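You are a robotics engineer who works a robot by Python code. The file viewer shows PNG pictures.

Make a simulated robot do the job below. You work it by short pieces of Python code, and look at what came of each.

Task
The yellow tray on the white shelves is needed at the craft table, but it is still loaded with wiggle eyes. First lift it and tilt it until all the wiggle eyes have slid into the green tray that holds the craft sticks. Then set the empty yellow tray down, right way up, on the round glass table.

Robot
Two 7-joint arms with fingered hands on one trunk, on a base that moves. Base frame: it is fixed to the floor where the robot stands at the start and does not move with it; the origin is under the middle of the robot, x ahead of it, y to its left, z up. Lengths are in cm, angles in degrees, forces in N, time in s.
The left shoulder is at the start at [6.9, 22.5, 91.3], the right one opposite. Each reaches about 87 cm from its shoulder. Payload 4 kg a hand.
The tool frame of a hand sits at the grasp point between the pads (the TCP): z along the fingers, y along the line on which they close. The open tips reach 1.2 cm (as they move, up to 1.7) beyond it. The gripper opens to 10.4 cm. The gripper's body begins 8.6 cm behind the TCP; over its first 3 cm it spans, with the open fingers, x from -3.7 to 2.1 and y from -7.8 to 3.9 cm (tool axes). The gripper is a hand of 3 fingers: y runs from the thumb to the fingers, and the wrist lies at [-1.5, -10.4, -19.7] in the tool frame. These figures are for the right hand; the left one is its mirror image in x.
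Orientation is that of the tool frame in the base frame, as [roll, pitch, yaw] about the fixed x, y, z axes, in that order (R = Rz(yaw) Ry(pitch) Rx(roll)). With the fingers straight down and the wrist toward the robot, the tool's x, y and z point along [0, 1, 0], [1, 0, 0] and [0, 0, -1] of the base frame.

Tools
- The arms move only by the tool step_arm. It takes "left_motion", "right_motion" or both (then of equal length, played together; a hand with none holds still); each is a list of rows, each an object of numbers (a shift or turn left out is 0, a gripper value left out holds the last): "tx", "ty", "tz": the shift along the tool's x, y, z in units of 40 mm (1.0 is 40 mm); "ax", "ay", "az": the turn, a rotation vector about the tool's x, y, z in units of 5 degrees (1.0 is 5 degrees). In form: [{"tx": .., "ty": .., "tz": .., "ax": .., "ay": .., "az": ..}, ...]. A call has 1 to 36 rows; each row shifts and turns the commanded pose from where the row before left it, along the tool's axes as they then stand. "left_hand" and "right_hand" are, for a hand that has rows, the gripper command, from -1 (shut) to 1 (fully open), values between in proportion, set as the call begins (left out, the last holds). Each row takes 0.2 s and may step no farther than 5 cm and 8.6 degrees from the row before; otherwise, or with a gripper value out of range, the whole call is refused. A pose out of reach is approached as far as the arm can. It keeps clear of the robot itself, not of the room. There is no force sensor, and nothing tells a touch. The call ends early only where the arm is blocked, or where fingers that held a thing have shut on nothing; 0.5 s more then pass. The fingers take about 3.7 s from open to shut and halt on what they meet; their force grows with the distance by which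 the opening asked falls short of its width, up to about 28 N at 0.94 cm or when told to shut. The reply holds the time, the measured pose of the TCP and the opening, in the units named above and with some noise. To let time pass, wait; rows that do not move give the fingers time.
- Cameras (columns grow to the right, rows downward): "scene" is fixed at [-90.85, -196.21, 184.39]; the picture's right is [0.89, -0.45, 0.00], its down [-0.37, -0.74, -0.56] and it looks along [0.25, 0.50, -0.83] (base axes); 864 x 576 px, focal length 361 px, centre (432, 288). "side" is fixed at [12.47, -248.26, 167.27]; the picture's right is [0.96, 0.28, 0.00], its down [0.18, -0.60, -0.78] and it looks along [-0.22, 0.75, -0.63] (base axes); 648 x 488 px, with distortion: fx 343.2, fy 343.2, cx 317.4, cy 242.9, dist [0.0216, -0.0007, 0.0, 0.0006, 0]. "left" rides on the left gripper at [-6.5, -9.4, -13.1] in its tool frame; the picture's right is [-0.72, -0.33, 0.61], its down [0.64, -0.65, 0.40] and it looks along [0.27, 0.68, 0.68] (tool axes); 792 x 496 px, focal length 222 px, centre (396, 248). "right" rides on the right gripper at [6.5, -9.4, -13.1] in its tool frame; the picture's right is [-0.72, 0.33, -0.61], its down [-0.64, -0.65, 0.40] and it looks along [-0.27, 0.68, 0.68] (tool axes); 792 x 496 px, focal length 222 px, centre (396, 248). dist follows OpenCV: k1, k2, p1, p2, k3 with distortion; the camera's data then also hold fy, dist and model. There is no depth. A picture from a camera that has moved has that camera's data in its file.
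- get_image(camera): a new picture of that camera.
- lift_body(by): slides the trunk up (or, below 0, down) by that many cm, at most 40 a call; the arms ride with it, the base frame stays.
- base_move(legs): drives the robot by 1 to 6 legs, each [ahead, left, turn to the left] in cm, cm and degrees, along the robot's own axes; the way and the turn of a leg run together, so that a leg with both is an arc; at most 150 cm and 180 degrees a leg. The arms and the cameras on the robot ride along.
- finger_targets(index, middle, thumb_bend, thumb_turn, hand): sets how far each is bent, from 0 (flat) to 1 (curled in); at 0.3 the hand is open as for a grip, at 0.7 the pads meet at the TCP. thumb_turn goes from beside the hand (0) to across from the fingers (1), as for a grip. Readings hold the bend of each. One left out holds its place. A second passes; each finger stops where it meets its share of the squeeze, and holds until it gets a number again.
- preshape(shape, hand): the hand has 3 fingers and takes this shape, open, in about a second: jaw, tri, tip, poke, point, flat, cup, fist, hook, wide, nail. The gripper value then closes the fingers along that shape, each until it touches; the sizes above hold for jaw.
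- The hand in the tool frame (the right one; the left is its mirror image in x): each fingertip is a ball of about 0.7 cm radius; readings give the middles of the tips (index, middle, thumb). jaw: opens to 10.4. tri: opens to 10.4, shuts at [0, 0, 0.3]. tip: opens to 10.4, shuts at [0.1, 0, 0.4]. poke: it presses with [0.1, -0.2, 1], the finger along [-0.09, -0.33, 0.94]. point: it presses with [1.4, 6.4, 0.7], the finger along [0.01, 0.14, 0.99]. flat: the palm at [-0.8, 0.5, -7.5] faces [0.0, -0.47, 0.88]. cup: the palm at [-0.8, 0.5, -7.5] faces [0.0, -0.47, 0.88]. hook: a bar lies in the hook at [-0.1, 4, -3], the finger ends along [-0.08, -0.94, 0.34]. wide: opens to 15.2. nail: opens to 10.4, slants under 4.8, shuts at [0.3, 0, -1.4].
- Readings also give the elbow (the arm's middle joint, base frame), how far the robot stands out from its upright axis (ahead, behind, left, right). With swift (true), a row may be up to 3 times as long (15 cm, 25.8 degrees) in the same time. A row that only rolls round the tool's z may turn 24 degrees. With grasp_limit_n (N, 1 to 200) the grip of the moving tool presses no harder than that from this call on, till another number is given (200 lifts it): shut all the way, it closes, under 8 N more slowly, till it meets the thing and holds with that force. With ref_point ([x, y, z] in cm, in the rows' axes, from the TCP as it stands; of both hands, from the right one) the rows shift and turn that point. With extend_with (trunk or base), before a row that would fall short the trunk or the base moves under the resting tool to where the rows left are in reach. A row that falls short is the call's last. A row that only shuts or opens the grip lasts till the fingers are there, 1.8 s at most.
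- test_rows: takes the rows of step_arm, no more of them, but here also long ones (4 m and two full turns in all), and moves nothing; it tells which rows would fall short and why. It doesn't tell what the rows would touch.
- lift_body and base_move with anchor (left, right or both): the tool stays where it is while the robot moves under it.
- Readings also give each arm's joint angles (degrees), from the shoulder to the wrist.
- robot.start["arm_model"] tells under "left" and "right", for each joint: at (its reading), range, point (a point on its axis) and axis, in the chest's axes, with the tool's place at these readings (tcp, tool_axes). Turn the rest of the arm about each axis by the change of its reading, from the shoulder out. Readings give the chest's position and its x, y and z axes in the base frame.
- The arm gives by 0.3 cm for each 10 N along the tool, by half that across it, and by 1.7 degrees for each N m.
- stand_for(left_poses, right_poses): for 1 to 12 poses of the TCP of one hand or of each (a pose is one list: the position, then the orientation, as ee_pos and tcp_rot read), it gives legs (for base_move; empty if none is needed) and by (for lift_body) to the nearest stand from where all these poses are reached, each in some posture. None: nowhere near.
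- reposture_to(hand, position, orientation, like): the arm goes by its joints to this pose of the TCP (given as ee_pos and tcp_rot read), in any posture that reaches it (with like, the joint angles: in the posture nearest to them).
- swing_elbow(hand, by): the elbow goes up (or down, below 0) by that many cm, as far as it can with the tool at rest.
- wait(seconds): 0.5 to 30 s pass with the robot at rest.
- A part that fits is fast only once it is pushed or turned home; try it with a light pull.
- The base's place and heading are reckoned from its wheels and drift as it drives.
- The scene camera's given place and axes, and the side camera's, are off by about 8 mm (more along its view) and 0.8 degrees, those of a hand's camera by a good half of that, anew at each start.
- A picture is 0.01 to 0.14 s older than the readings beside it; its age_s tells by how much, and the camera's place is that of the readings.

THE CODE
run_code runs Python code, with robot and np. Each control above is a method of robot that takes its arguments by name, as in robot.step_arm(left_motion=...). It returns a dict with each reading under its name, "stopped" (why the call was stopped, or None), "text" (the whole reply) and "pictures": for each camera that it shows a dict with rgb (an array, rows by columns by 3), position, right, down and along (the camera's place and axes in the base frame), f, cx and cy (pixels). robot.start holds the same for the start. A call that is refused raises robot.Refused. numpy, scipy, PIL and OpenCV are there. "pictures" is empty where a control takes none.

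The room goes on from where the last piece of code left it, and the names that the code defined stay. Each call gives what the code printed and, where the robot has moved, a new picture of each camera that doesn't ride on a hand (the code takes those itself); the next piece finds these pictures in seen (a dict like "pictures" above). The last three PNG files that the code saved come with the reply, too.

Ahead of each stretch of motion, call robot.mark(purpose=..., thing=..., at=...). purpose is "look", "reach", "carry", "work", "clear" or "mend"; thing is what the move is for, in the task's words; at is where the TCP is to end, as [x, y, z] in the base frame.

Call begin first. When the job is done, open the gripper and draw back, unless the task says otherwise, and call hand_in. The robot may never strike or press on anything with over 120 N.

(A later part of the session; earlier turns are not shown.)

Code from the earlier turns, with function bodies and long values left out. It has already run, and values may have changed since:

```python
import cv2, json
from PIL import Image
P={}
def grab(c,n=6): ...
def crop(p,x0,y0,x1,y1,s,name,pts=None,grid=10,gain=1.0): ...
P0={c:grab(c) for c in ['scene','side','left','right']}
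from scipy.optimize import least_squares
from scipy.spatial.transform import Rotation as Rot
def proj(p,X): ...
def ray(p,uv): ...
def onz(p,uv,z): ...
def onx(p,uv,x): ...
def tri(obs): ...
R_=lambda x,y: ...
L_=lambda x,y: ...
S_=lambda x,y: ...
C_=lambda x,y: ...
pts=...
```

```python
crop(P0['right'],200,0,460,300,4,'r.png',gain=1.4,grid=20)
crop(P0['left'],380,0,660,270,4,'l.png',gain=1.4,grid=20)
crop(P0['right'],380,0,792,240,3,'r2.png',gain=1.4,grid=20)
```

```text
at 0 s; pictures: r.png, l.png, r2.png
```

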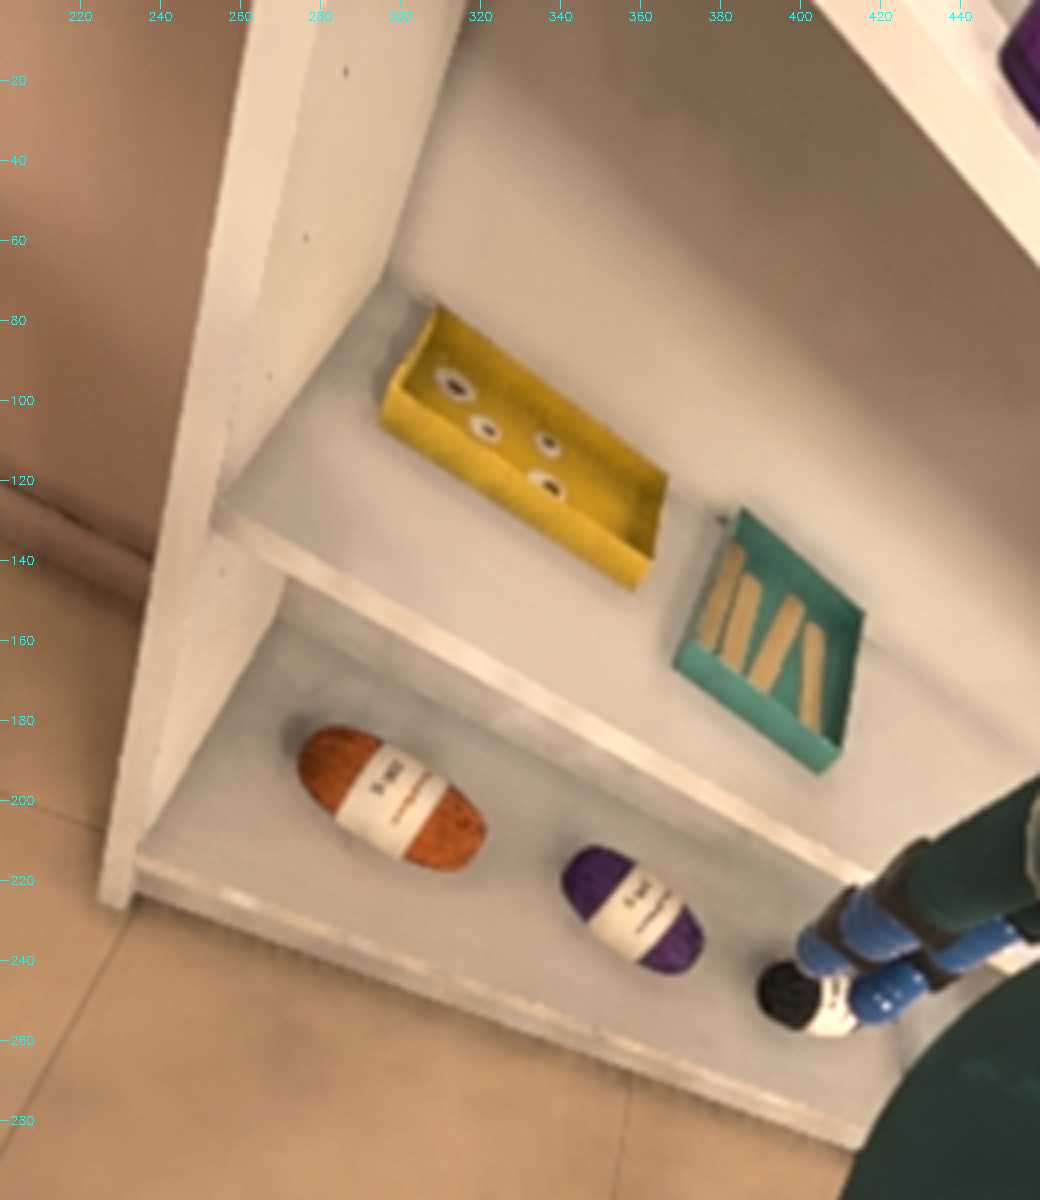

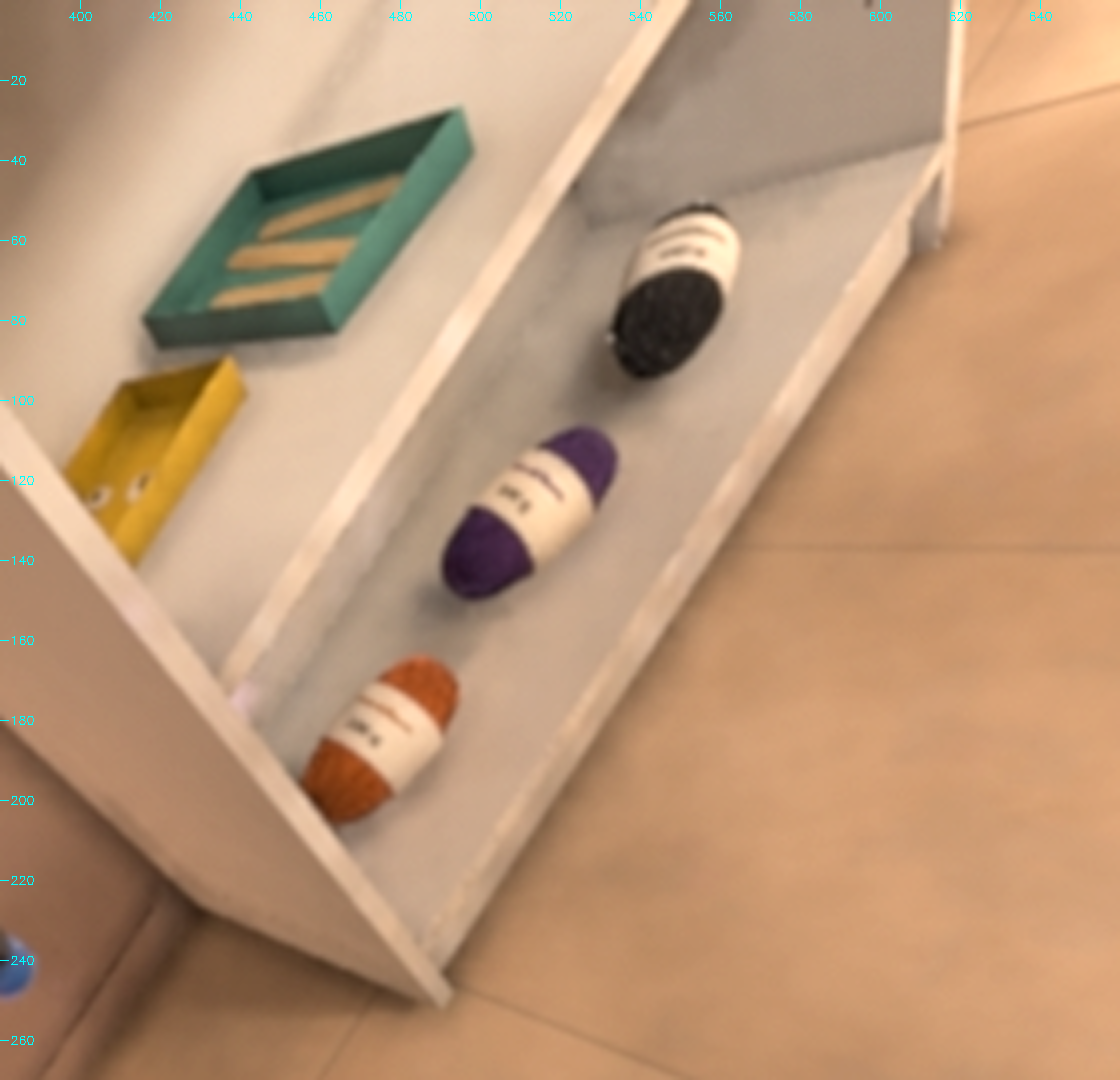

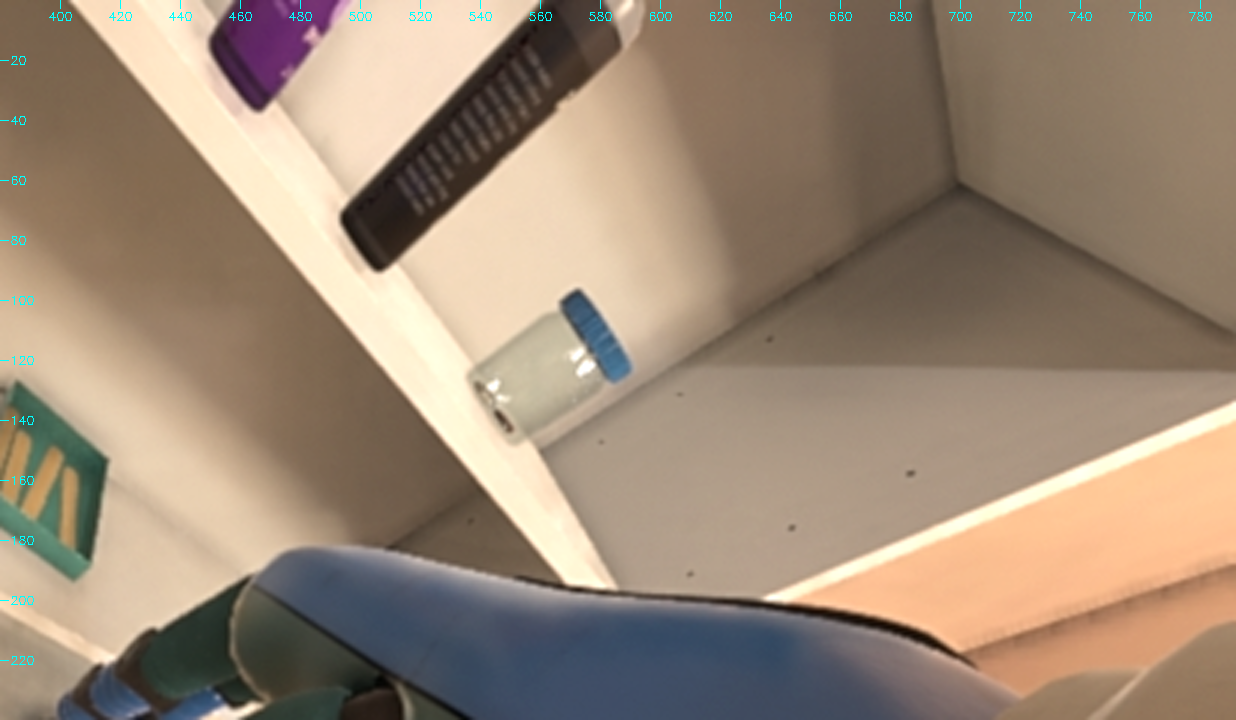

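```python
def adj(p,d):
    q=dict(p); R=Rot.from_rotvec(np.radians(d[3:6])).as_matrix()
    q['position']=p['position']+d[:3]
    for k in ['right','down','along']: q[k]=R@p[k]
    return q
def Rz(a): return Rot.from_euler('z',a,degrees=True).as_matrix()
names=['ox','oy','yaw','W','D','H','t','z0','z1','z2','rec','yx','yy','ya','yL','yW','yh','gx','gy','ga','gL','gW','gh']
x0=dict(ox=75,oy=12,yaw=14,W=80,D=28,H=106,t=1.8,z0=8,z1=41,z2=73,rec=1,yx=94,yy=0,ya=24,yL=17,yW=11,yh=3,gx=101,gy=-19,ga=14,gL=13,gW=19,gh=3)
def SP(m,u,v,z): return np.array([m['ox'],m['oy'],0])+Rz(m['yaw'])@np.array([u,v,z])
def TP(m,k,far,left,top): return np.array([m[k+'x'],m[k+'y'],m['z1']])+Rz(m[k+'a'])@np.array([far*m[k+'W']/2,left*m[k+'L']/2,top*m[k+'h']])
obs=[] # (cam, uv, fn)
camname={id(P0[c]):c for c in P0}
for k,o in pts.items():
    if k[0] in 'YG':
        _,a,b,c=k.split('_')
        fn=(lambda m,kk=k[0].lower(),a=a,b=b,c=c:TP(m,kk,1 if a=='far' else -1,1 if b=='left' else -1,1 if c=='top' else 0))
        for p,uv in o: obs.append((camname[id(p)],uv,fn))
C5=lambda x,y:('scene',np.array([480+x/5,y/5])); S5=lambda x,y:('side',np.array([460+x/5,75+y/5]))
R4=lambda x,y:('right',np.array([200+x/4,y/4])); L4=lambda x,y:('left',np.array([380+x/4,y/4])); R3=lambda x,y:('right',np.array([380+x/3,y/3]))
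def add(fn,*o):
    for c,uv in o: obs.append((c,uv,fn))
add(lambda m:SP(m,0,0,0),C5(89,784),S5(74,762),R4(97,903),L4(443,1010))
add(lambda m:SP(m,0,-m['t'],0),R4(124,912),L4(454,995))
add(lambda m:SP(m,0,-m['W'],0),C5(535,1009),S5(357,1123),L4(946,240))
add(lambda m:SP(m,0,-m['W'],m['H']),C5(908,199),S5(820,328))
add(lambda m:SP(m,0,0,m['H']),S5(318,77))
add(lambda m:SP(m,m['D'],0,m['H']),S5(560,68))
add(lambda m:SP(m,m['D'],-m['W'],m['H']),C5(1020,102))
add(lambda m:SP(m,m['rec'],-m['t'],m['z1']),C5(143,547),S5(163,542),R4(216,503))
add(lambda m:SP(m,m['rec'],-m['t'],m['z2']),C5(187,306),S5(238,333))
add(lambda m:SP(m,m['rec'],-m['t'],m['z0']),R4(138,850),C5(105,741))
add(lambda m:SP(m,m['rec'],-m['W']+m['t'],m['z0']),L4(942,140))
add(lambda m:SP(m,m['D']-1,-m['t'],m['z1']),R4(386,272))
add(lambda m:SP(m,m['D']-1,-m['W']+m['t'],m['H']-m['t']),R3(960,183))
# line observations
lobs=[]
def addl(fa,fb,*o):
    for c,uv in o: lobs.append((c,uv,fa,fb))
addl(lambda m:SP(m,m['rec'],0,m['z1']),lambda m:SP(m,m['rec'],-80,m['z1']),R4(480,647),R4(800,830),L4(665,0),L4(452,316),L4(223,668),S5(487,868),C5(632,757))
addl(lambda m:SP(m,m['rec'],0,m['z2']-m['t']),lambda m:SP(m,m['rec'],-80,m['z2']-m['t']),R3(68,0),R3(565,583),S5(618,642),C5(738,527))
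addl(lambda m:SP(m,0,0,0),lambda m:SP(m,0,0,70),R4(253,0),L4(0,465))
addl(lambda m:SP(m,0,-m['t'],0),lambda m:SP(m,0,-m['t'],70),R4(316,0),L4(0,403))
addl(lambda m:SP(m,0,-m['W']+m['t'],0),lambda m:SP(m,0,-m['W']+m['t'],100),R3(1236,400),R3(765,595),L4(952,0))
cams=['scene','side','left','right']
def res(x):
    m=dict(zip(names,x)); d=x[len(names):].reshape(4,6)
    Q={c:adj(P0[c],d[i]) for i,c in enumerate(cams)}
    r=[]
    for c,uv,fn in obs: r+=list((proj(Q[c],fn(m))[0]-uv)/0.5)
    for c,uv,fa,fb in lobs:
        a,b=proj(Q[c],[fa(m),fb(m)]); t=(b-a)/np.linalg.norm(b-a); r.append((t[0]*(uv-a)[1]-t[1]*(uv-a)[0])/0.5)
    for i,c in enumerate(cams):
        s=1 if i<2 else .55
        r+=list(d[i,:3]/(0.6*s))+list(d[i,3:]/(0.5*s))
    return np.array(r)
sol=least_squares(res,np.r_[[x0[n] for n in names],np.zeros(24)],loss='soft_l1')
M=dict(zip(names,sol.x)); print({k:round(v,2) for k,v in M.items()}); dcam=sol.x[len(names):].reshape(4,6); print(dcam); print(np.sqrt(np.mean(sol.fun**2)))
print(sol.fun*0.5)
Q0={c:adj(P0[c],dcam[i]) for i,c in enumerate(cams)}
cs=[TP(M,k,a,b,c) for k in 'yg' for a in (1,-1) for b in (1,-1) for c in (0,1)]
crop(Q0['right'],280,65,430,205,8,'r.png',gain=1.4,pts=proj(Q0['right'],cs))
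crop(P0['scene'],280,190,670,540,3,'s.png',gain=1.3,grid=20)
crop(P0['side'],60,160,390,400,4,'s2.png',gain=1.4,grid=20)
```

```text
{'ox': np.float64(72.21), 'oy': np.float64(6.53), 'yaw': np.float64(21.23), 'W': np.float64(79.9), 'D': np.float64(29.12), 'H': np.float64(105.46), 't': np.float64(1.77), 'z0': np.float64(9.42), 'z1': np.float64(41.58), 'z2': np.float64(73.38), 'rec': np.float64(0.15), 'yx': np.float64(94.41), 'yy': np.float64(0.11), 'ya': np.float64(21.73), 'yL': np.float64(16.8), 'yW': np.float64(10.76), 'yh': np.float64(2.76), 'gx': np.float64(100.21), 'gy': np.float64(-18.73), 'ga': np.float64(13.92), 'gL': np.float64(12.83), 'gW': np.float64(18.85), 'gh': np.float64(2.63)}
[[ 0.2   0.37 -0.14  0.02  0.35 -0.35]
 [ 0.23 -0.39  0.19  0.05  0.19 -0.14]
 [-0.13  0.37 -0.   -0.35  0.08 -0.58]
 [ 0.   -0.36 -0.09  0.37 -0.12  0.21]]
0.880943094171417
[ 0.26 -0.49 -0.41 -0.11 -0.16 -0.25  0.16 -0.12  0.11 -0.74 -0.01 -0.21 -0.19  0.26 -0.26  0.5  -0.37  0.05  0.55 -0.01  0.02  0.23 -0.24 -0.28  0.15  0.19
  0.44  0.38 -0.06  0.23 -0.71  0.84  0.51  0.1   0.34  0.1  -0.02  0.07  0.15  0.14  0.13  0.19  0.34  0.06 -0.18  0.01 -0.25  0.34 -0.03  0.16 -0.15 -0.12
  0.07  0.02  0.13  0.01 -0.13  0.08  0.09  0.47  0.28  0.02  0.29 -0.47  0.53  0.03 -0.09 -0.17 -0.01  0.32  0.13 -0.16  0.21 -0.14  0.26  0.16  0.27 -0.07
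 -0.21 -0.24  0.15 -0.42 -0.2  -0.36 -0.04  0.17 -0.08 -0.08 -0.02 -0.71  0.22  0.57 -0.01 -0.15  0.15 -0.04 -0.06  0.24 -0.06 -0.    0.01 -0.32 -0.22  0.32
 -0.5   1.42  0.42 -0.39 -0.08 -0.25  0.37  0.05  0.2   0.09 -2.96  0.04 -0.33  0.75 -0.05 -0.82 -0.38 -0.24 -0.31 -0.59 -0.52 -0.4  -0.3  -0.11  0.01 -0.17
  0.67 -0.21 -0.19  0.18 -0.44 -0.9  -0.1  -0.64 -1.15 -1.14  0.75 -0.34  0.18  0.04  0.18 -0.09  0.16 -0.08 -0.08 -0.38  0.46 -1.86 -0.16  0.03 -0.39 -0.06
  0.16  0.31 -0.11  0.02  0.35 -0.35  0.19 -0.33  0.16  0.05  0.19 -0.14 -0.2   0.56 -0.   -0.64  0.15 -1.05  0.01 -0.54 -0.14  0.67 -0.22  0.39]
at 0 s; pictures: r.png, s.png, s2.png
```

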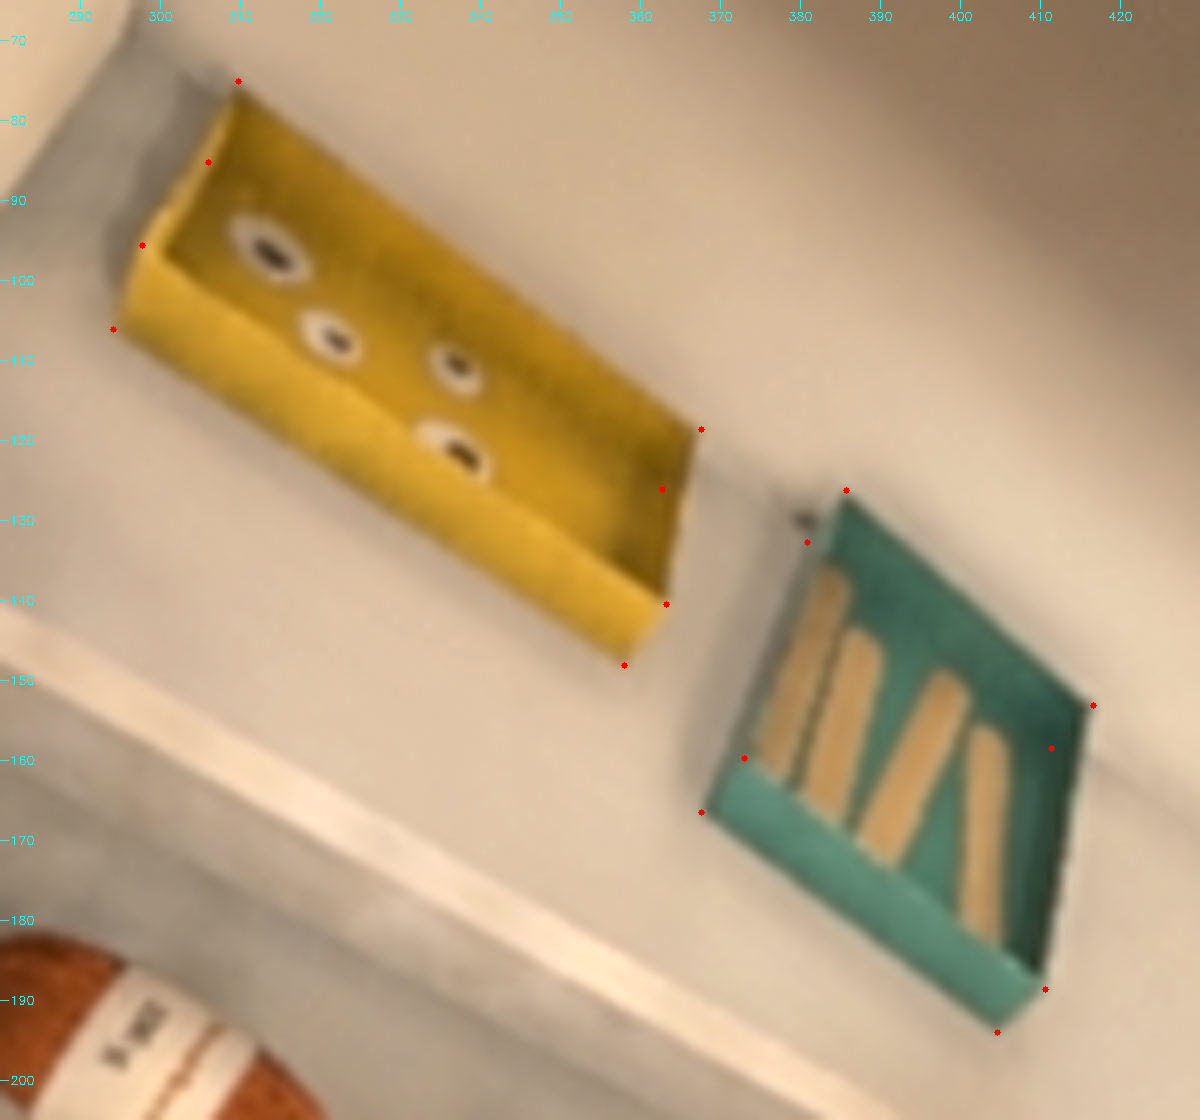

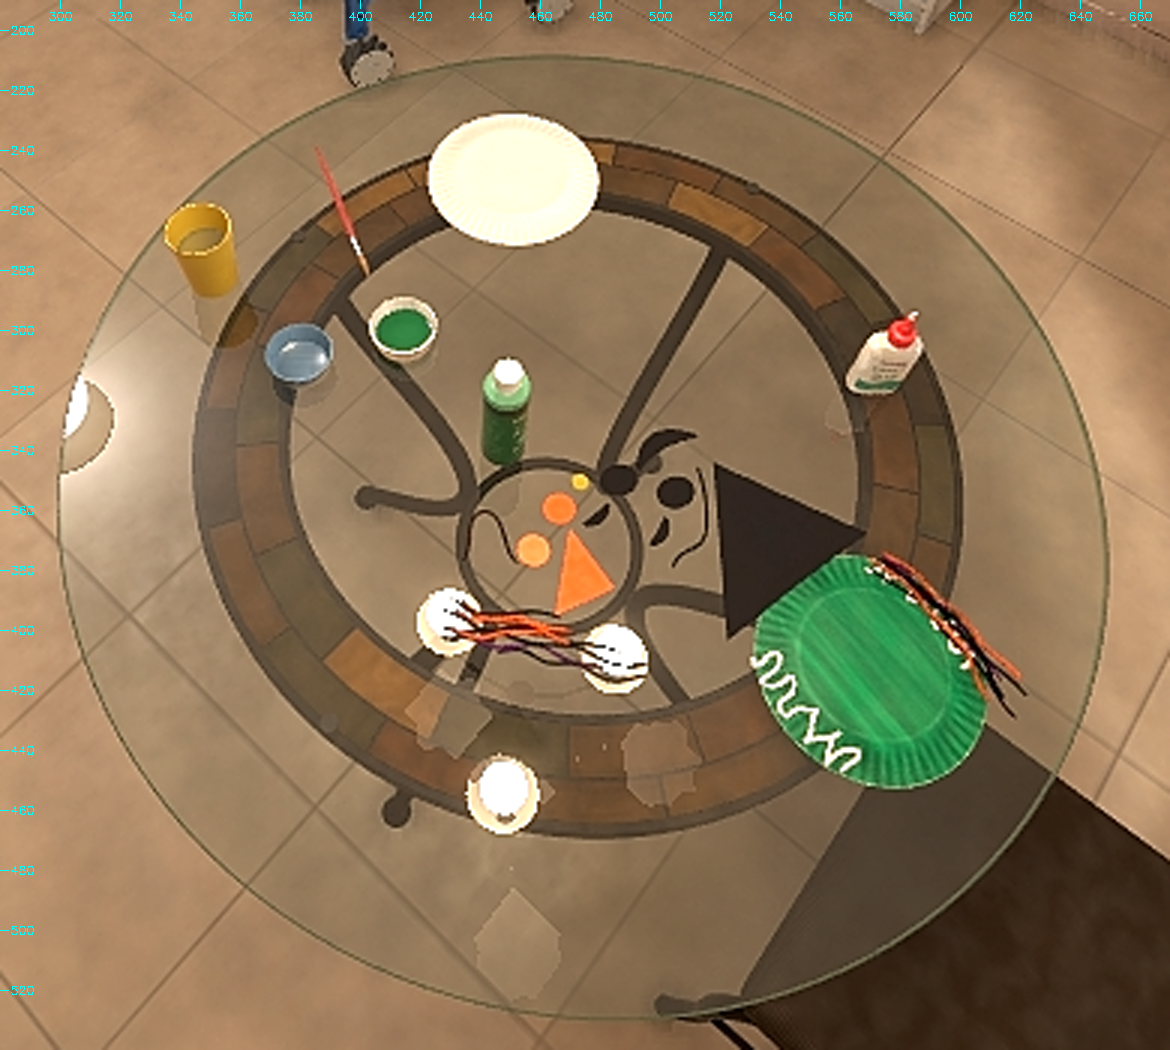

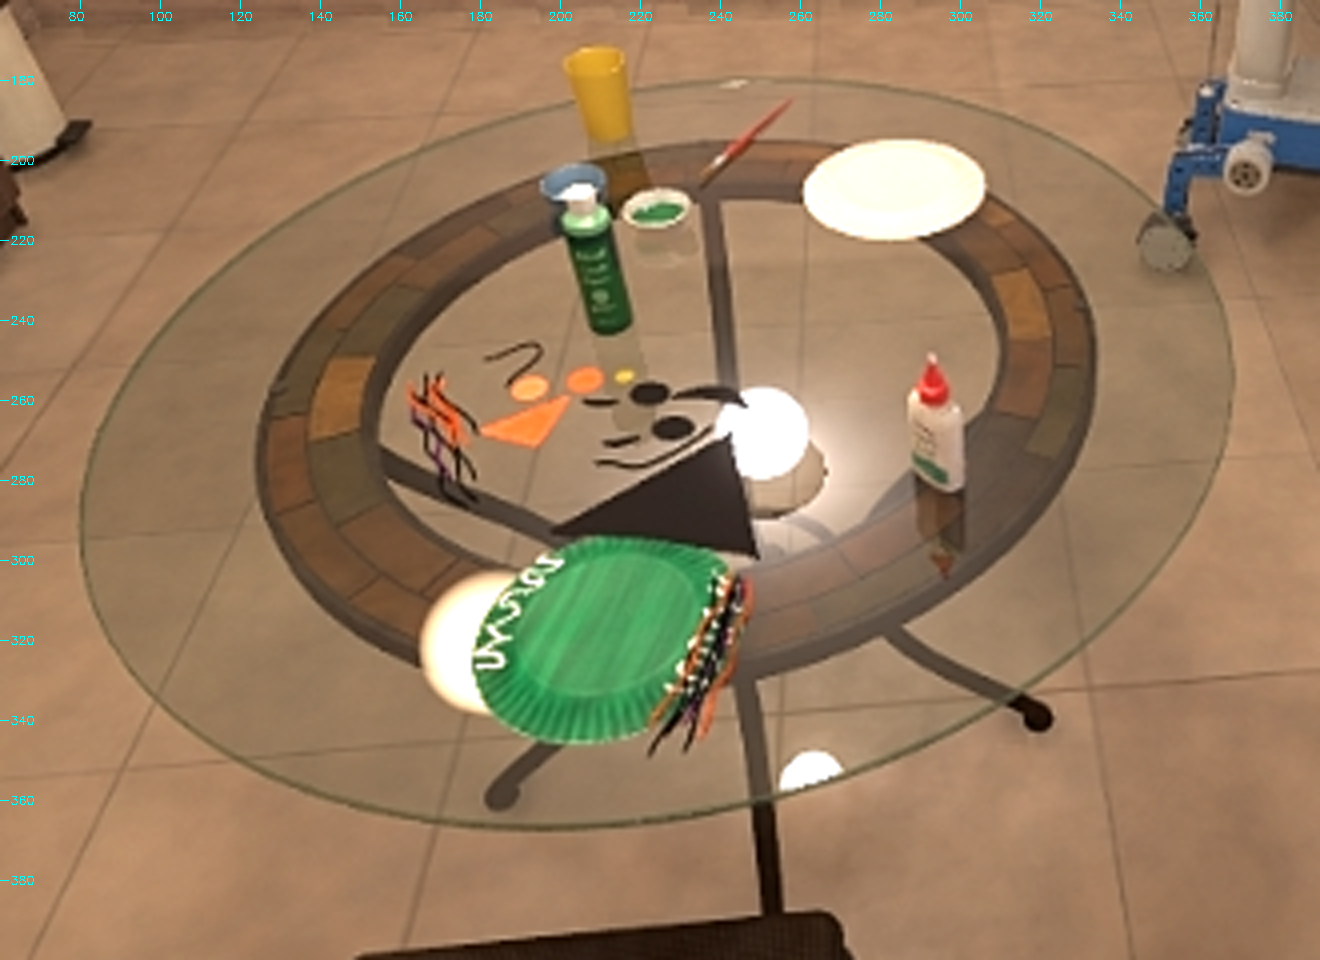

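```python
C3=lambda x,y:(Q0['scene'],np.array([280+x/3,190+y/3])); S4=lambda x,y:(Q0['side'],np.array([60+x/4,160+y/4]))
tp={'ydot':[C3(580,482),S4(624,377)],'o1':[C3(559,508),S4(585,380)],'o2':[C3(533,550),S4(529,387)],'b1':[C3(618,479),S4(650,393)],'b2':[C3(675,492),S4(673,428)],
't1':[C3(714,462),S4(729,434)],'t2':[C3(868,533),S4(760,560)],'t3':[C3(727,640),S4(548,534)],'brush':[C3(316,147),S4(794,99)],'plate':[C3(513,179),S4(894,188)],'glue':[C3(914,314),S4(932,355)],'ot1':[C3(570,529),S4(572,395)],'ot2':[C3(616,587),S4(535,448)],'ot3':[C3(555,615),S4(479,432)]}
for k,o in tp.items(): print(k,*tri(o))
rim=[C3(*a) for a in [(540,56),(59,490),(1109,570),(620,1019),(200,202),(885,155),(245,885),(1055,778)]]+[S4(*a) for a in [(770,78),(80,520),(1234,375),(540,828),(160,698),(1015,697),(400,163)]]
def rr(x): return [np.linalg.norm(onz(p,uv,x[2])[:2]-x[:2])-x[3] for p,uv in rim]
s=least_squares(rr,[-60,-150,75,55]); print(s.x,s.fun); TAB=s.x
def toS(X): return Rz(-M['yaw'])@(np.array(X,float)-[M['ox'],M['oy'],0])
for k in 'yg':
    for a in (1,-1):
        for b in (1,-1): print(k,a,b,toS(TP(M,k,a,b,1)))
print('robot in shelf frame',toS([0,0,0]))
# top view of floor
def topview(p,z,x0,x1,y0,y1,s):
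    xs=np.arange(x1,x0,-1/s); ys=np.arange(y1,y0,-1/s)
    X,Y=np.meshgrid(xs,ys,indexing='ij'); W=np.stack([X.ravel(),Y.ravel(),np.full(X.size,z)],1)
    uv=proj(p,W)-.5; uv[(W-p['position'])@p['along']<1]=-10; uv=uv.astype(np.float32).reshape(*X.shape,2)
    im=cv2.remap(p['rgb'],uv[...,0],uv[...,1],cv2.INTER_CUBIC)
    st=20 if s>2.5 else 50
    for x in range(int(np.ceil(x0/st))*st,x1,st): cv2.line(im,(0,int((x1-x)*s)),(im.shape[1],int((x1-x)*s)),(0,160,160),1); cv2.putText(im,'x%d'%x,(2,int((x1-x)*s)-2),0,.4,(0,255,255))
    for y in range(int(np.ceil(y0/st))*st,y1,st): cv2.line(im,(int((y1-y)*s),0),(int((y1-y)*s),im.shape[0]),(0,160,160),1); cv2.putText(im,'y%d'%y,(int((y1-y)*s)+2,12),0,.4,(0,255,255))
    return im
Image.fromarray(topview(Q0['scene'],0,-150,200,-220,160,2.6)).save('s.png')
Image.fromarray(topview(Q0['scene'],TAB[2],-130,10,-230,-90,6)).save('s2.png')
Image.fromarray(topview(Q0['side'],0,-150,200,-220,160,2.6)).save('s3.png')
```

```text
ydot [ -57.02 -158.09   76.14] [-0.    0.05  0.04 -0.04]
o1 [ -60.55 -159.65   76.19] [-0.    0.04  0.03 -0.03]
o2 [ -65.29 -162.44   76.34] [ 0.01 -0.1  -0.08  0.09]
b1 [ -53.21 -159.68   76.22] [-0.    0.03  0.02 -0.02]
b2 [ -48.56 -163.73   76.2 ] [ 0.   -0.02 -0.01  0.02]
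t1 [ -42.91 -162.83   76.2 ] [-0.01  0.21  0.16 -0.17]
t2 [ -33.16 -176.86   76.1 ] [-0.01  0.1   0.07 -0.08]
t3 [ -52.74 -179.31   76.13] [-0.    0.04  0.03 -0.03]
brush [ -63.59 -100.64   76.33] [-0.    0.03  0.03 -0.04]
plate [ -42.98 -117.47   76.27] [-0.    0.02  0.01 -0.02]
glue [ -21.46 -162.75   90.84] [ 0.01 -0.13 -0.08  0.11]
ot1 [ -60.65 -162.14   76.14] [ 0.01 -0.11 -0.09  0.09]
ot2 [ -59.8  -169.85   76.34] [-0.01  0.23  0.19 -0.19]
ot3 [ -66.58 -169.28   75.98] [ 0.   -0.09 -0.08  0.07]
[ -52.75 -150.55   76.14   56.62] [ 0.16  0.69 -0.28  0.17 -0.98  0.58  0.42 -0.11  0.49  0.07 -0.3  -0.01 -0.3   0.02 -0.63]
y 1 1 [23.67 -5.57 44.34]
y 1 -1 [ 23.82 -22.37  44.34]
y -1 1 [12.91 -5.67 44.34]
y -1 -1 [ 13.06 -22.47  44.34]
g 1 1 [ 27.12 -28.52  44.21]
g 1 -1 [ 25.49 -41.25  44.21]
g -1 1 [  8.42 -26.12  44.21]
g -1 -1 [  6.79 -38.85  44.21]
robot in shelf frame [-69.67  20.06   0.  ]
at 0 s; pictures: s.png, s2.png, s3.png
```

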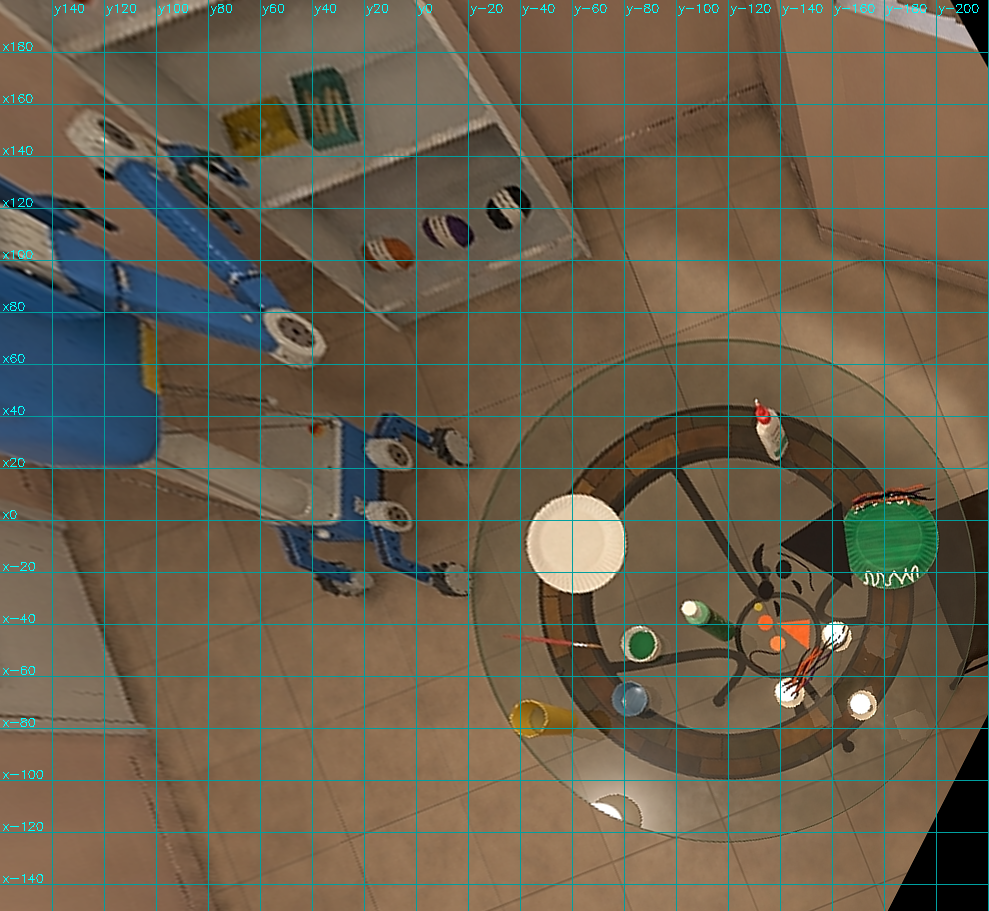

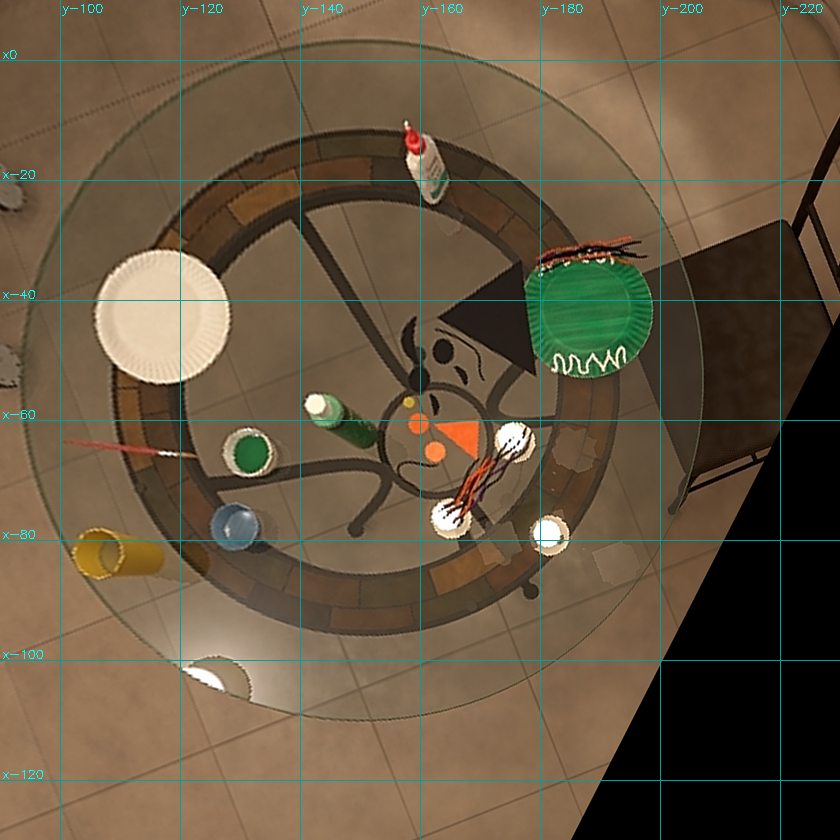

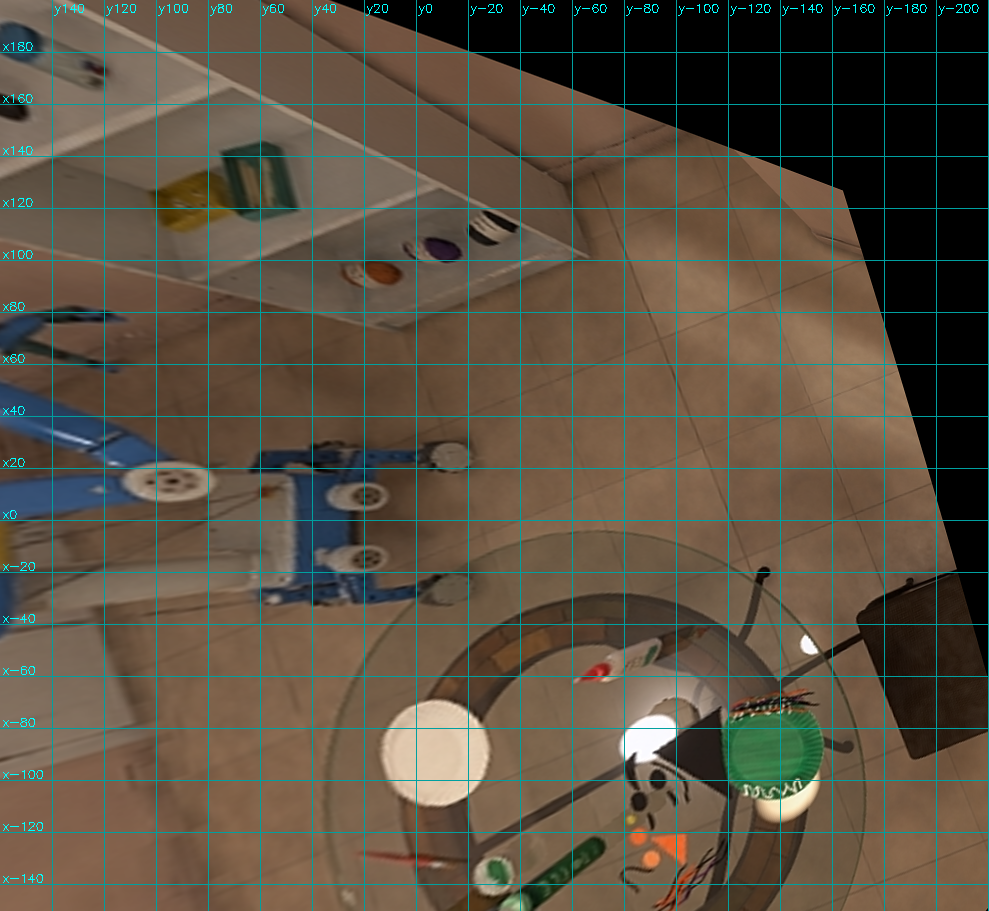

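```python
st=robot.start
def pose(r,h='right'): return np.array(r[h+'_ee_pos'],float),Rot.from_euler('xyz',r[h+'_tcp_rot'],degrees=True).as_matrix()
p,R=pose(st)
tips=[p+R@np.array(t) for t in st['right_fingertips']]+[p,p+R@np.array([-1.5,-10.4,-19.7]),p+R@np.array([6.5,-9.4,-13.1]),np.array(st['right_elbow'])]
crop(Q0['scene'],440,55,530,150,11,'s.png',gain=1.6,pts=proj(Q0['scene'],tips))
crop(Q0['side'],395,105,490,185,12,'s2.png',gain=1.6,pts=proj(Q0['side'],tips))
crop(Q0['right'],320,170,600,410,4,'r.png',gain=2,pts=proj(Q0['right'],tips[:4]),grid=20)
```

```text
at 0 s; pictures: s.png, s2.png, r.png
```

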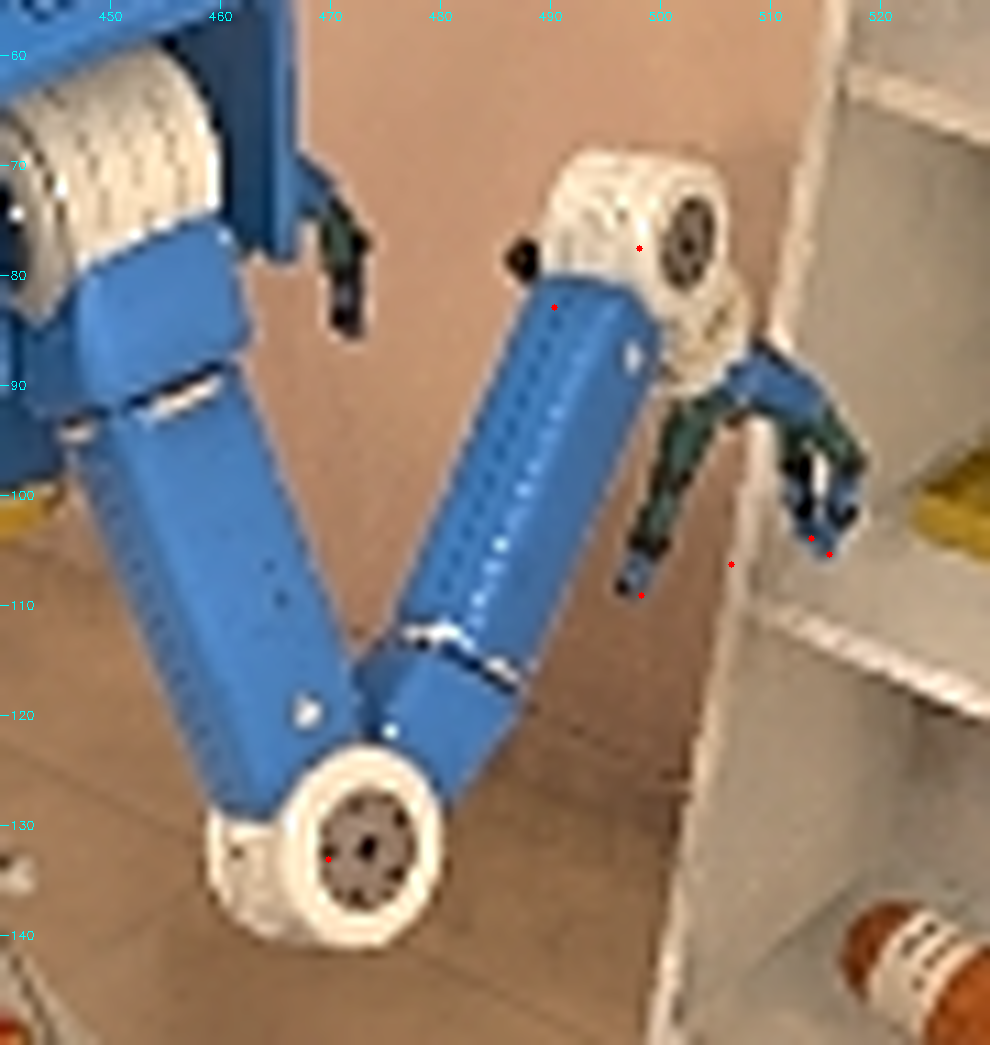

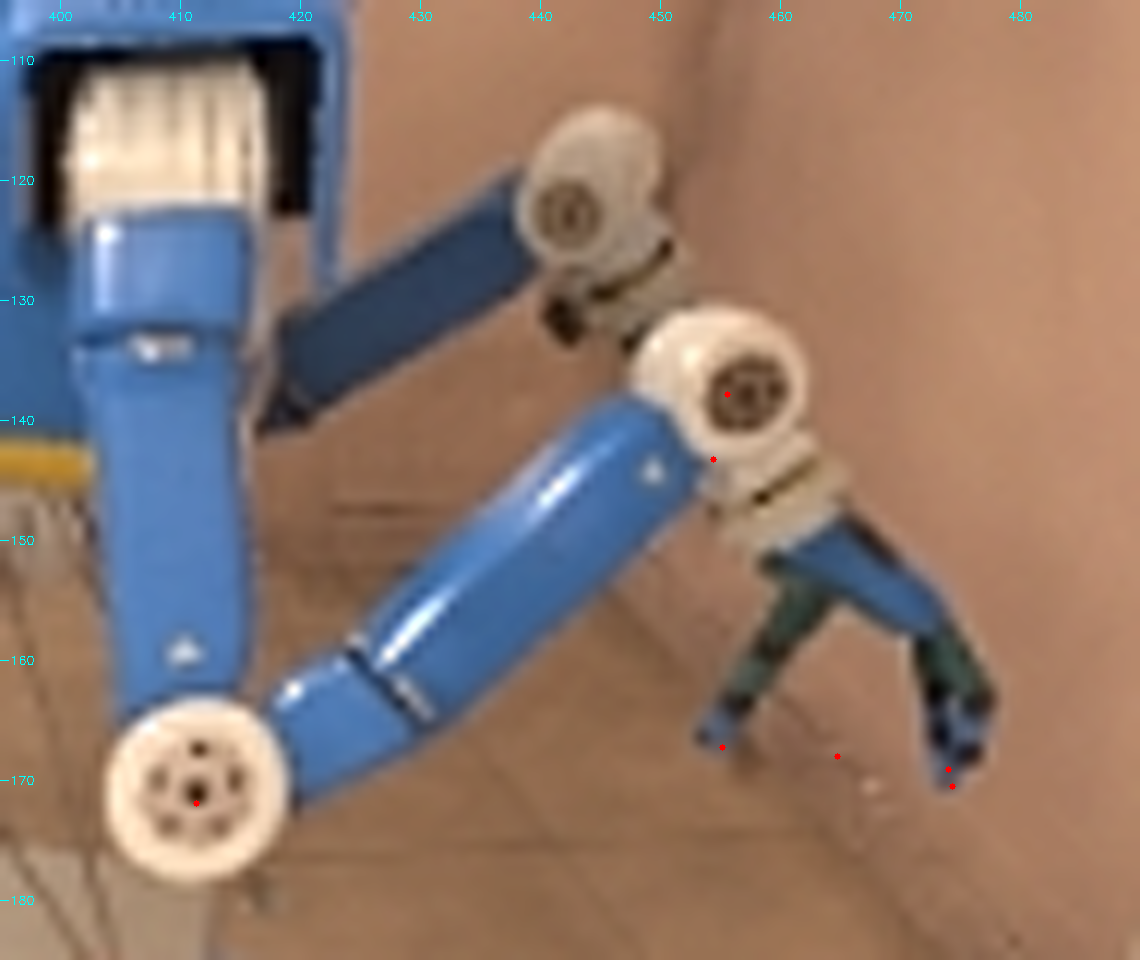

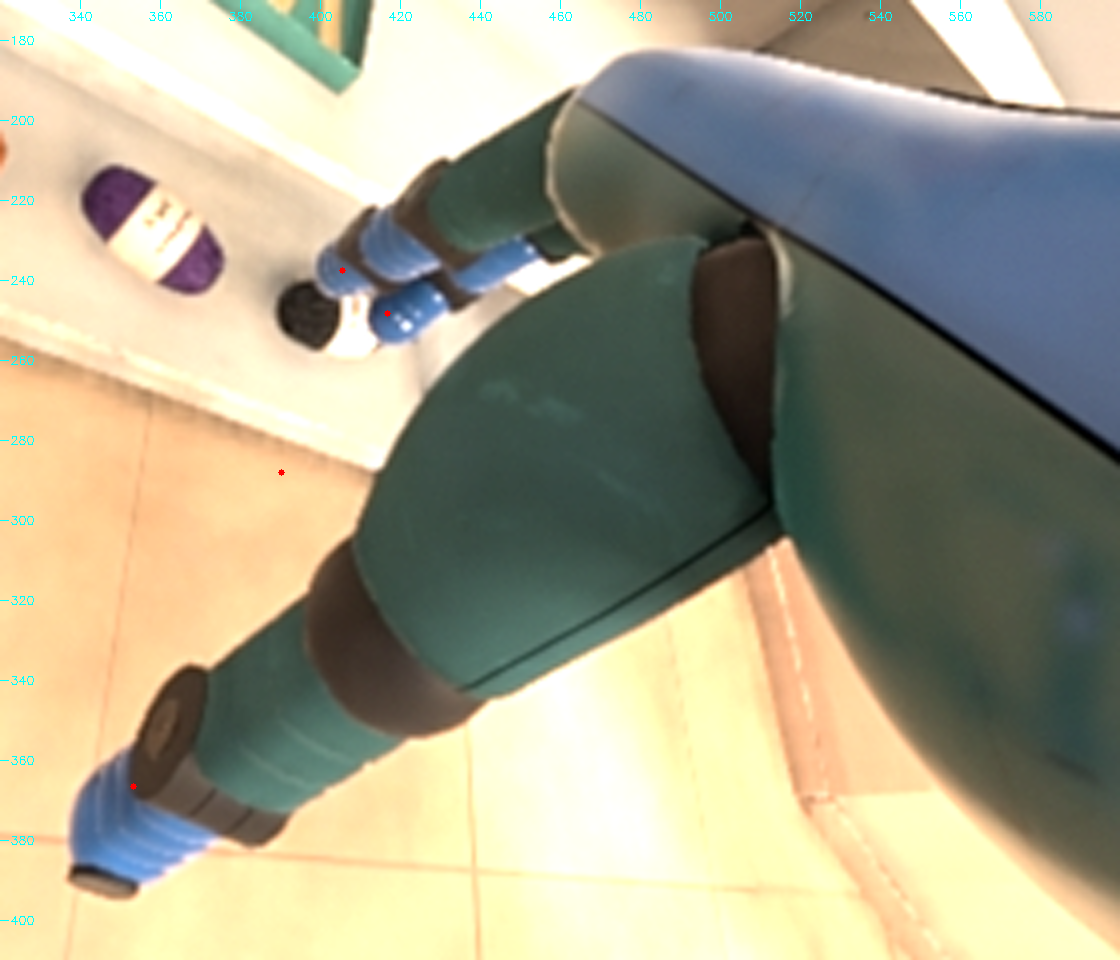

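```python
AM=robot.start['arm_model']
def fk(q,h='right'):
    a=AM[h]; R=np.eye(3); t=np.zeros(3); P=[];A=[]
    for i in range(7):
        p=np.array(a['point'][i]); ax=np.array(a['axis'][i]); ax=ax/np.linalg.norm(ax)
        P.append(R@p+t); A.append(R@ax)
        Ri=Rot.from_rotvec(ax*np.radians(q[i]-a['at'][i])).as_matrix()
        t=R@(p-Ri@p)+t; R=R@Ri
    return R@np.array(a['tcp'])+t, R@np.array(a['tool_axes']).T, np.array(P), np.array(A)
LIM=np.array(AM['right']['range'])
def ik(p,R,q0,h='right',it=60,mid=0.0):
    q=np.array(q0,float)
    for k in range(it):
        pc,Rc,P,A=fk(q,h)
        e=np.r_[(p-pc)/20,Rot.from_matrix(R@Rc.T).as_rotvec()]
        if np.linalg.norm(e)<1e-4 and (mid==0 or k>10): break
        J=np.vstack([np.cross(A,pc-P).T/20,A.T])
        Ji=J.T@np.linalg.inv(J@J.T+1e-3*np.eye(6))
        dq=Ji@e
        if mid and k<10:
            s=(q-LIM.mean(1))/(LIM[:,1]-LIM[:,0])*2
            dq+=(np.eye(7)-np.linalg.pinv(J)@J)@(-mid*s**5)
        dq=np.degrees(dq); dq*=min(1,15/np.abs(dq).max())
        q=np.clip(q+dq,LIM[:,0]+1,LIM[:,1]-1)
    return q,np.linalg.norm(e)
def Rx(a): return Rot.from_euler('x',a,degrees=True).as_matrix()
def Ry(a): return Rot.from_euler('y',a,degrees=True).as_matrix()
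YL,YW,YH=M['yL'],M['yW'],M['yh']
# tray frame: origin bottom centre, x far, y left, z up
def grip(phi,s,hz):
    c,sn=np.cos(np.radians(phi)),np.sin(np.radians(phi))
    R=np.array([[sn,0,c],[0,-1,0],[c,0,-sn]]).T
    return np.array([-YW/2+s,-YL/2+0.1,hz]),R
corners=np.array([[a*YW/2,b*YL/2,c*YH] for a in (1,-1) for b in (1,-1) for c in (0,1)])
j7=np.array([0,.603,.797]); W0=np.array([-1.5,-10.4,-19.7])
HS={'wrist':(W0,6.3),'mount':(W0+6.5*j7,5.0),'cam':(np.array([7,-10.4,-14.1]),2.5),'knI':(np.array([1.2,2.6,-6.5]),1.5),'knM':(np.array([-1.6,2.6,-6.5]),1.5),'pipI':(np.array([1,3.8,-3]),1),'pipM':(np.array([-1.5,3.8,-3]),1),'thenar':(np.array([0,-3.6,-7]),2)}
def traypose(roll,pitch,lipu,lipv,zmin,yaw=0):
    R=Rz(yaw)@Ry(pitch)@Rx(-roll)
    lip=R@np.array([YW/2,YL/2,YH])
    return np.array([lipu-lip[0],lipv-lip[1],zmin-(corners@R.T)[:,2].min()]),R
def boxd(x,lo,hi): return np.linalg.norm(np.maximum(0,np.maximum(np.array(lo)-x,x-np.array(hi))))
BOX={'board':([0,-80,39.8],[29,0,41.6]),'ceil':([0,-80,71.6],[29,0,73.4]),'side':([0,-1.8,0],[29,0,106]),'back':([28,-80,0],[29,0,106]),'green':([6.8,-41.3,41.6],[27,-26.1,44.2])}
def clear(p,R):
    out=[]
    for k,(c,r) in HS.items():
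        x=p+R@c
        for b,(lo,hi) in BOX.items(): out.append((round(boxd(x,lo,hi)-r,1),k,b))
    return [(float(a),b,c) for a,b,c in sorted(out)[:3]]
for phi,s in [(30,6),(38,5),(45,4)]:
    gp,gR=grip(phi,s,2.1); print(phi,s)
    for roll,pitch in [(0,0),(45,0),(70,0),(90,3),(110,10),(130,20),(140,26),(150,32)]:
        tp_,tR=traypose(roll,pitch,20.5,-35.5,45.2)
        p=tp_+tR@gp;R=tR@gR
        g=tR.T@[0,0,-1]
        print('  ',roll,pitch,p,p+R@W0,g,clear(p,R))
```

```text
30 6
   0 0 [ 15.74 -52.2   47.3 ] [ -2.08 -41.8   55.85] [ 0.  0. -1.] [(4.9, 'pipM', 'board'), (6.0, 'mount', 'green'), (6.1, 'knM', 'board')]
   45 0 [ 15.74 -47.78  58.49] [ -2.08 -34.38  57.19] [ 0.    0.71 -0.71] [(6.7, 'knI', 'ceil'), (7.7, 'pipI', 'ceil'), (8.3, 'wrist', 'ceil')]
   70 0 [ 15.74 -41.83  61.61] [ -2.08 -30.24  54.76] [ 0.    0.94 -0.34] [(4.6, 'knI', 'ceil'), (4.6, 'pipI', 'ceil'), (5.3, 'pipM', 'ceil')]
   90 3 [ 16.62 -36.16  62.13] [ -1.71 -27.61  52.67] [ 0.05  1.   -0.  ] [(4.5, 'pipM', 'ceil'), (4.6, 'pipI', 'ceil'), (4.9, 'wrist', 'board')]
   110 10 [ 18.57 -30.41  61.71] [ -1.17 -25.93  52.29] [0.17 0.93 0.34] [(4.2, 'cam', 'green'), (4.5, 'wrist', 'board'), (4.9, 'pipM', 'ceil')]
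   130 20 [ 20.54 -25.27  59.25] [ -0.8  -25.41  52.69] [0.34 0.72 0.6 ] [(2.4, 'cam', 'green'), (2.7, 'cam', 'board'), (4.8, 'wrist', 'board')]
   140 26 [ 21.15 -23.13  57.39] [ -0.66 -25.6   53.31] [0.44 0.58 0.69] [(1.5, 'cam', 'green'), (2.1, 'cam', 'board'), (5.4, 'wrist', 'board')]
   150 32 [ 21.19 -21.37  55.29] [ -0.6  -26.1   54.04] [0.53 0.42 0.73] [(0.8, 'cam', 'green'), (1.8, 'cam', 'board'), (6.0, 'wrist', 'green')]
38 5
   0 0 [ 14.74 -52.2   47.3 ] [ -1.71 -41.8   58.25] [ 0.  0. -1.] [(5.4, 'pipM', 'board'), (6.9, 'knM', 'board'), (7.2, 'wrist', 'ceil')]
   45 0 [ 14.74 -47.78  58.49] [ -1.71 -32.68  58.88] [ 0.    0.71 -0.71] [(6.3, 'knI', 'ceil'), (6.5, 'wrist', 'ceil'), (7.2, 'mount', 'ceil')]
   70 0 [ 14.74 -41.83  61.61] [ -1.71 -27.99  55.58] [ 0.    0.94 -0.34] [(4.4, 'knI', 'ceil'), (4.5, 'pipI', 'ceil'), (5.1, 'knM', 'ceil')]
   90 3 [ 15.62 -36.16  62.18] [ -1.35 -25.22  52.65] [ 0.05  1.   -0.  ] [(4.5, 'pipI', 'ceil'), (4.5, 'pipM', 'ceil'), (4.8, 'wrist', 'board')]
   110 10 [ 17.59 -30.41  61.88] [ -0.96 -23.68  51.42] [0.17 0.93 0.34] [(3.6, 'wrist', 'board'), (4.6, 'cam', 'board'), (4.6, 'cam', 'green')]
   130 20 [ 19.6  -25.27  59.59] [ -0.98 -23.57  51.12] [0.34 0.72 0.6 ] [(1.8, 'cam', 'board'), (2.8, 'cam', 'green'), (3.3, 'wrist', 'board')]
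   140 26 [ 20.25 -23.13  57.83] [ -1.14 -24.06  51.5 ] [0.44 0.58 0.69] [(0.9, 'cam', 'board'), (1.7, 'cam', 'green'), (3.7, 'wrist', 'board')]
   150 32 [ 20.34 -21.37  55.82] [ -1.39 -24.9   52.09] [0.53 0.42 0.73] [(0.5, 'cam', 'board'), (0.7, 'cam', 'green'), (4.3, 'wrist', 'board')]
45 4
   0 0 [ 13.74 -52.2   47.3 ] [ -1.26 -41.8   60.17] [ 0.  0. -1.] [(5.2, 'wrist', 'ceil'), (5.8, 'pipM', 'board'), (6.9, 'cam', 'ceil')]
   45 0 [ 13.74 -47.78  58.49] [ -1.26 -31.32  60.24] [ 0.    0.71 -0.71] [(5.1, 'wrist', 'ceil'), (5.9, 'knI', 'ceil'), (6.2, 'mount', 'ceil')]
   70 0 [ 13.74 -41.83  61.61] [ -1.26 -26.18  56.24] [ 0.    0.94 -0.34] [(4.2, 'knI', 'ceil'), (4.5, 'pipI', 'ceil'), (4.9, 'knM', 'ceil')]
   90 3 [ 14.62 -36.16  62.23] [ -0.9  -23.29  52.63] [ 0.05  1.   -0.  ] [(4.4, 'pipM', 'ceil'), (4.5, 'pipI', 'ceil'), (4.8, 'wrist', 'board')]
   110 10 [ 16.6  -30.41  62.05] [ -0.62 -21.87  50.7 ] [0.17 0.93 0.34] [(2.8, 'wrist', 'board'), (4.2, 'cam', 'board'), (4.4, 'wrist', 'green')]
   130 20 [ 18.66 -25.27  59.94] [ -0.98 -22.1   49.8 ] [0.34 0.72 0.6 ] [(1.1, 'cam', 'board'), (2.0, 'wrist', 'board'), (3.2, 'cam', 'green')]
   140 26 [ 19.35 -23.13  58.27] [ -1.38 -22.83  49.97] [0.44 0.58 0.69] [(0.1, 'cam', 'board'), (2.1, 'cam', 'green'), (2.2, 'wrist', 'board')]
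   150 32 [ 19.49 -21.37  56.35] [ -1.88 -23.94  50.44] [0.53 0.42 0.73] [(-0.5, 'cam', 'board'), (0.9, 'cam', 'green'), (2.7, 'wrist', 'board')]
at 0 s; pictures: none, as the robot has not moved
```

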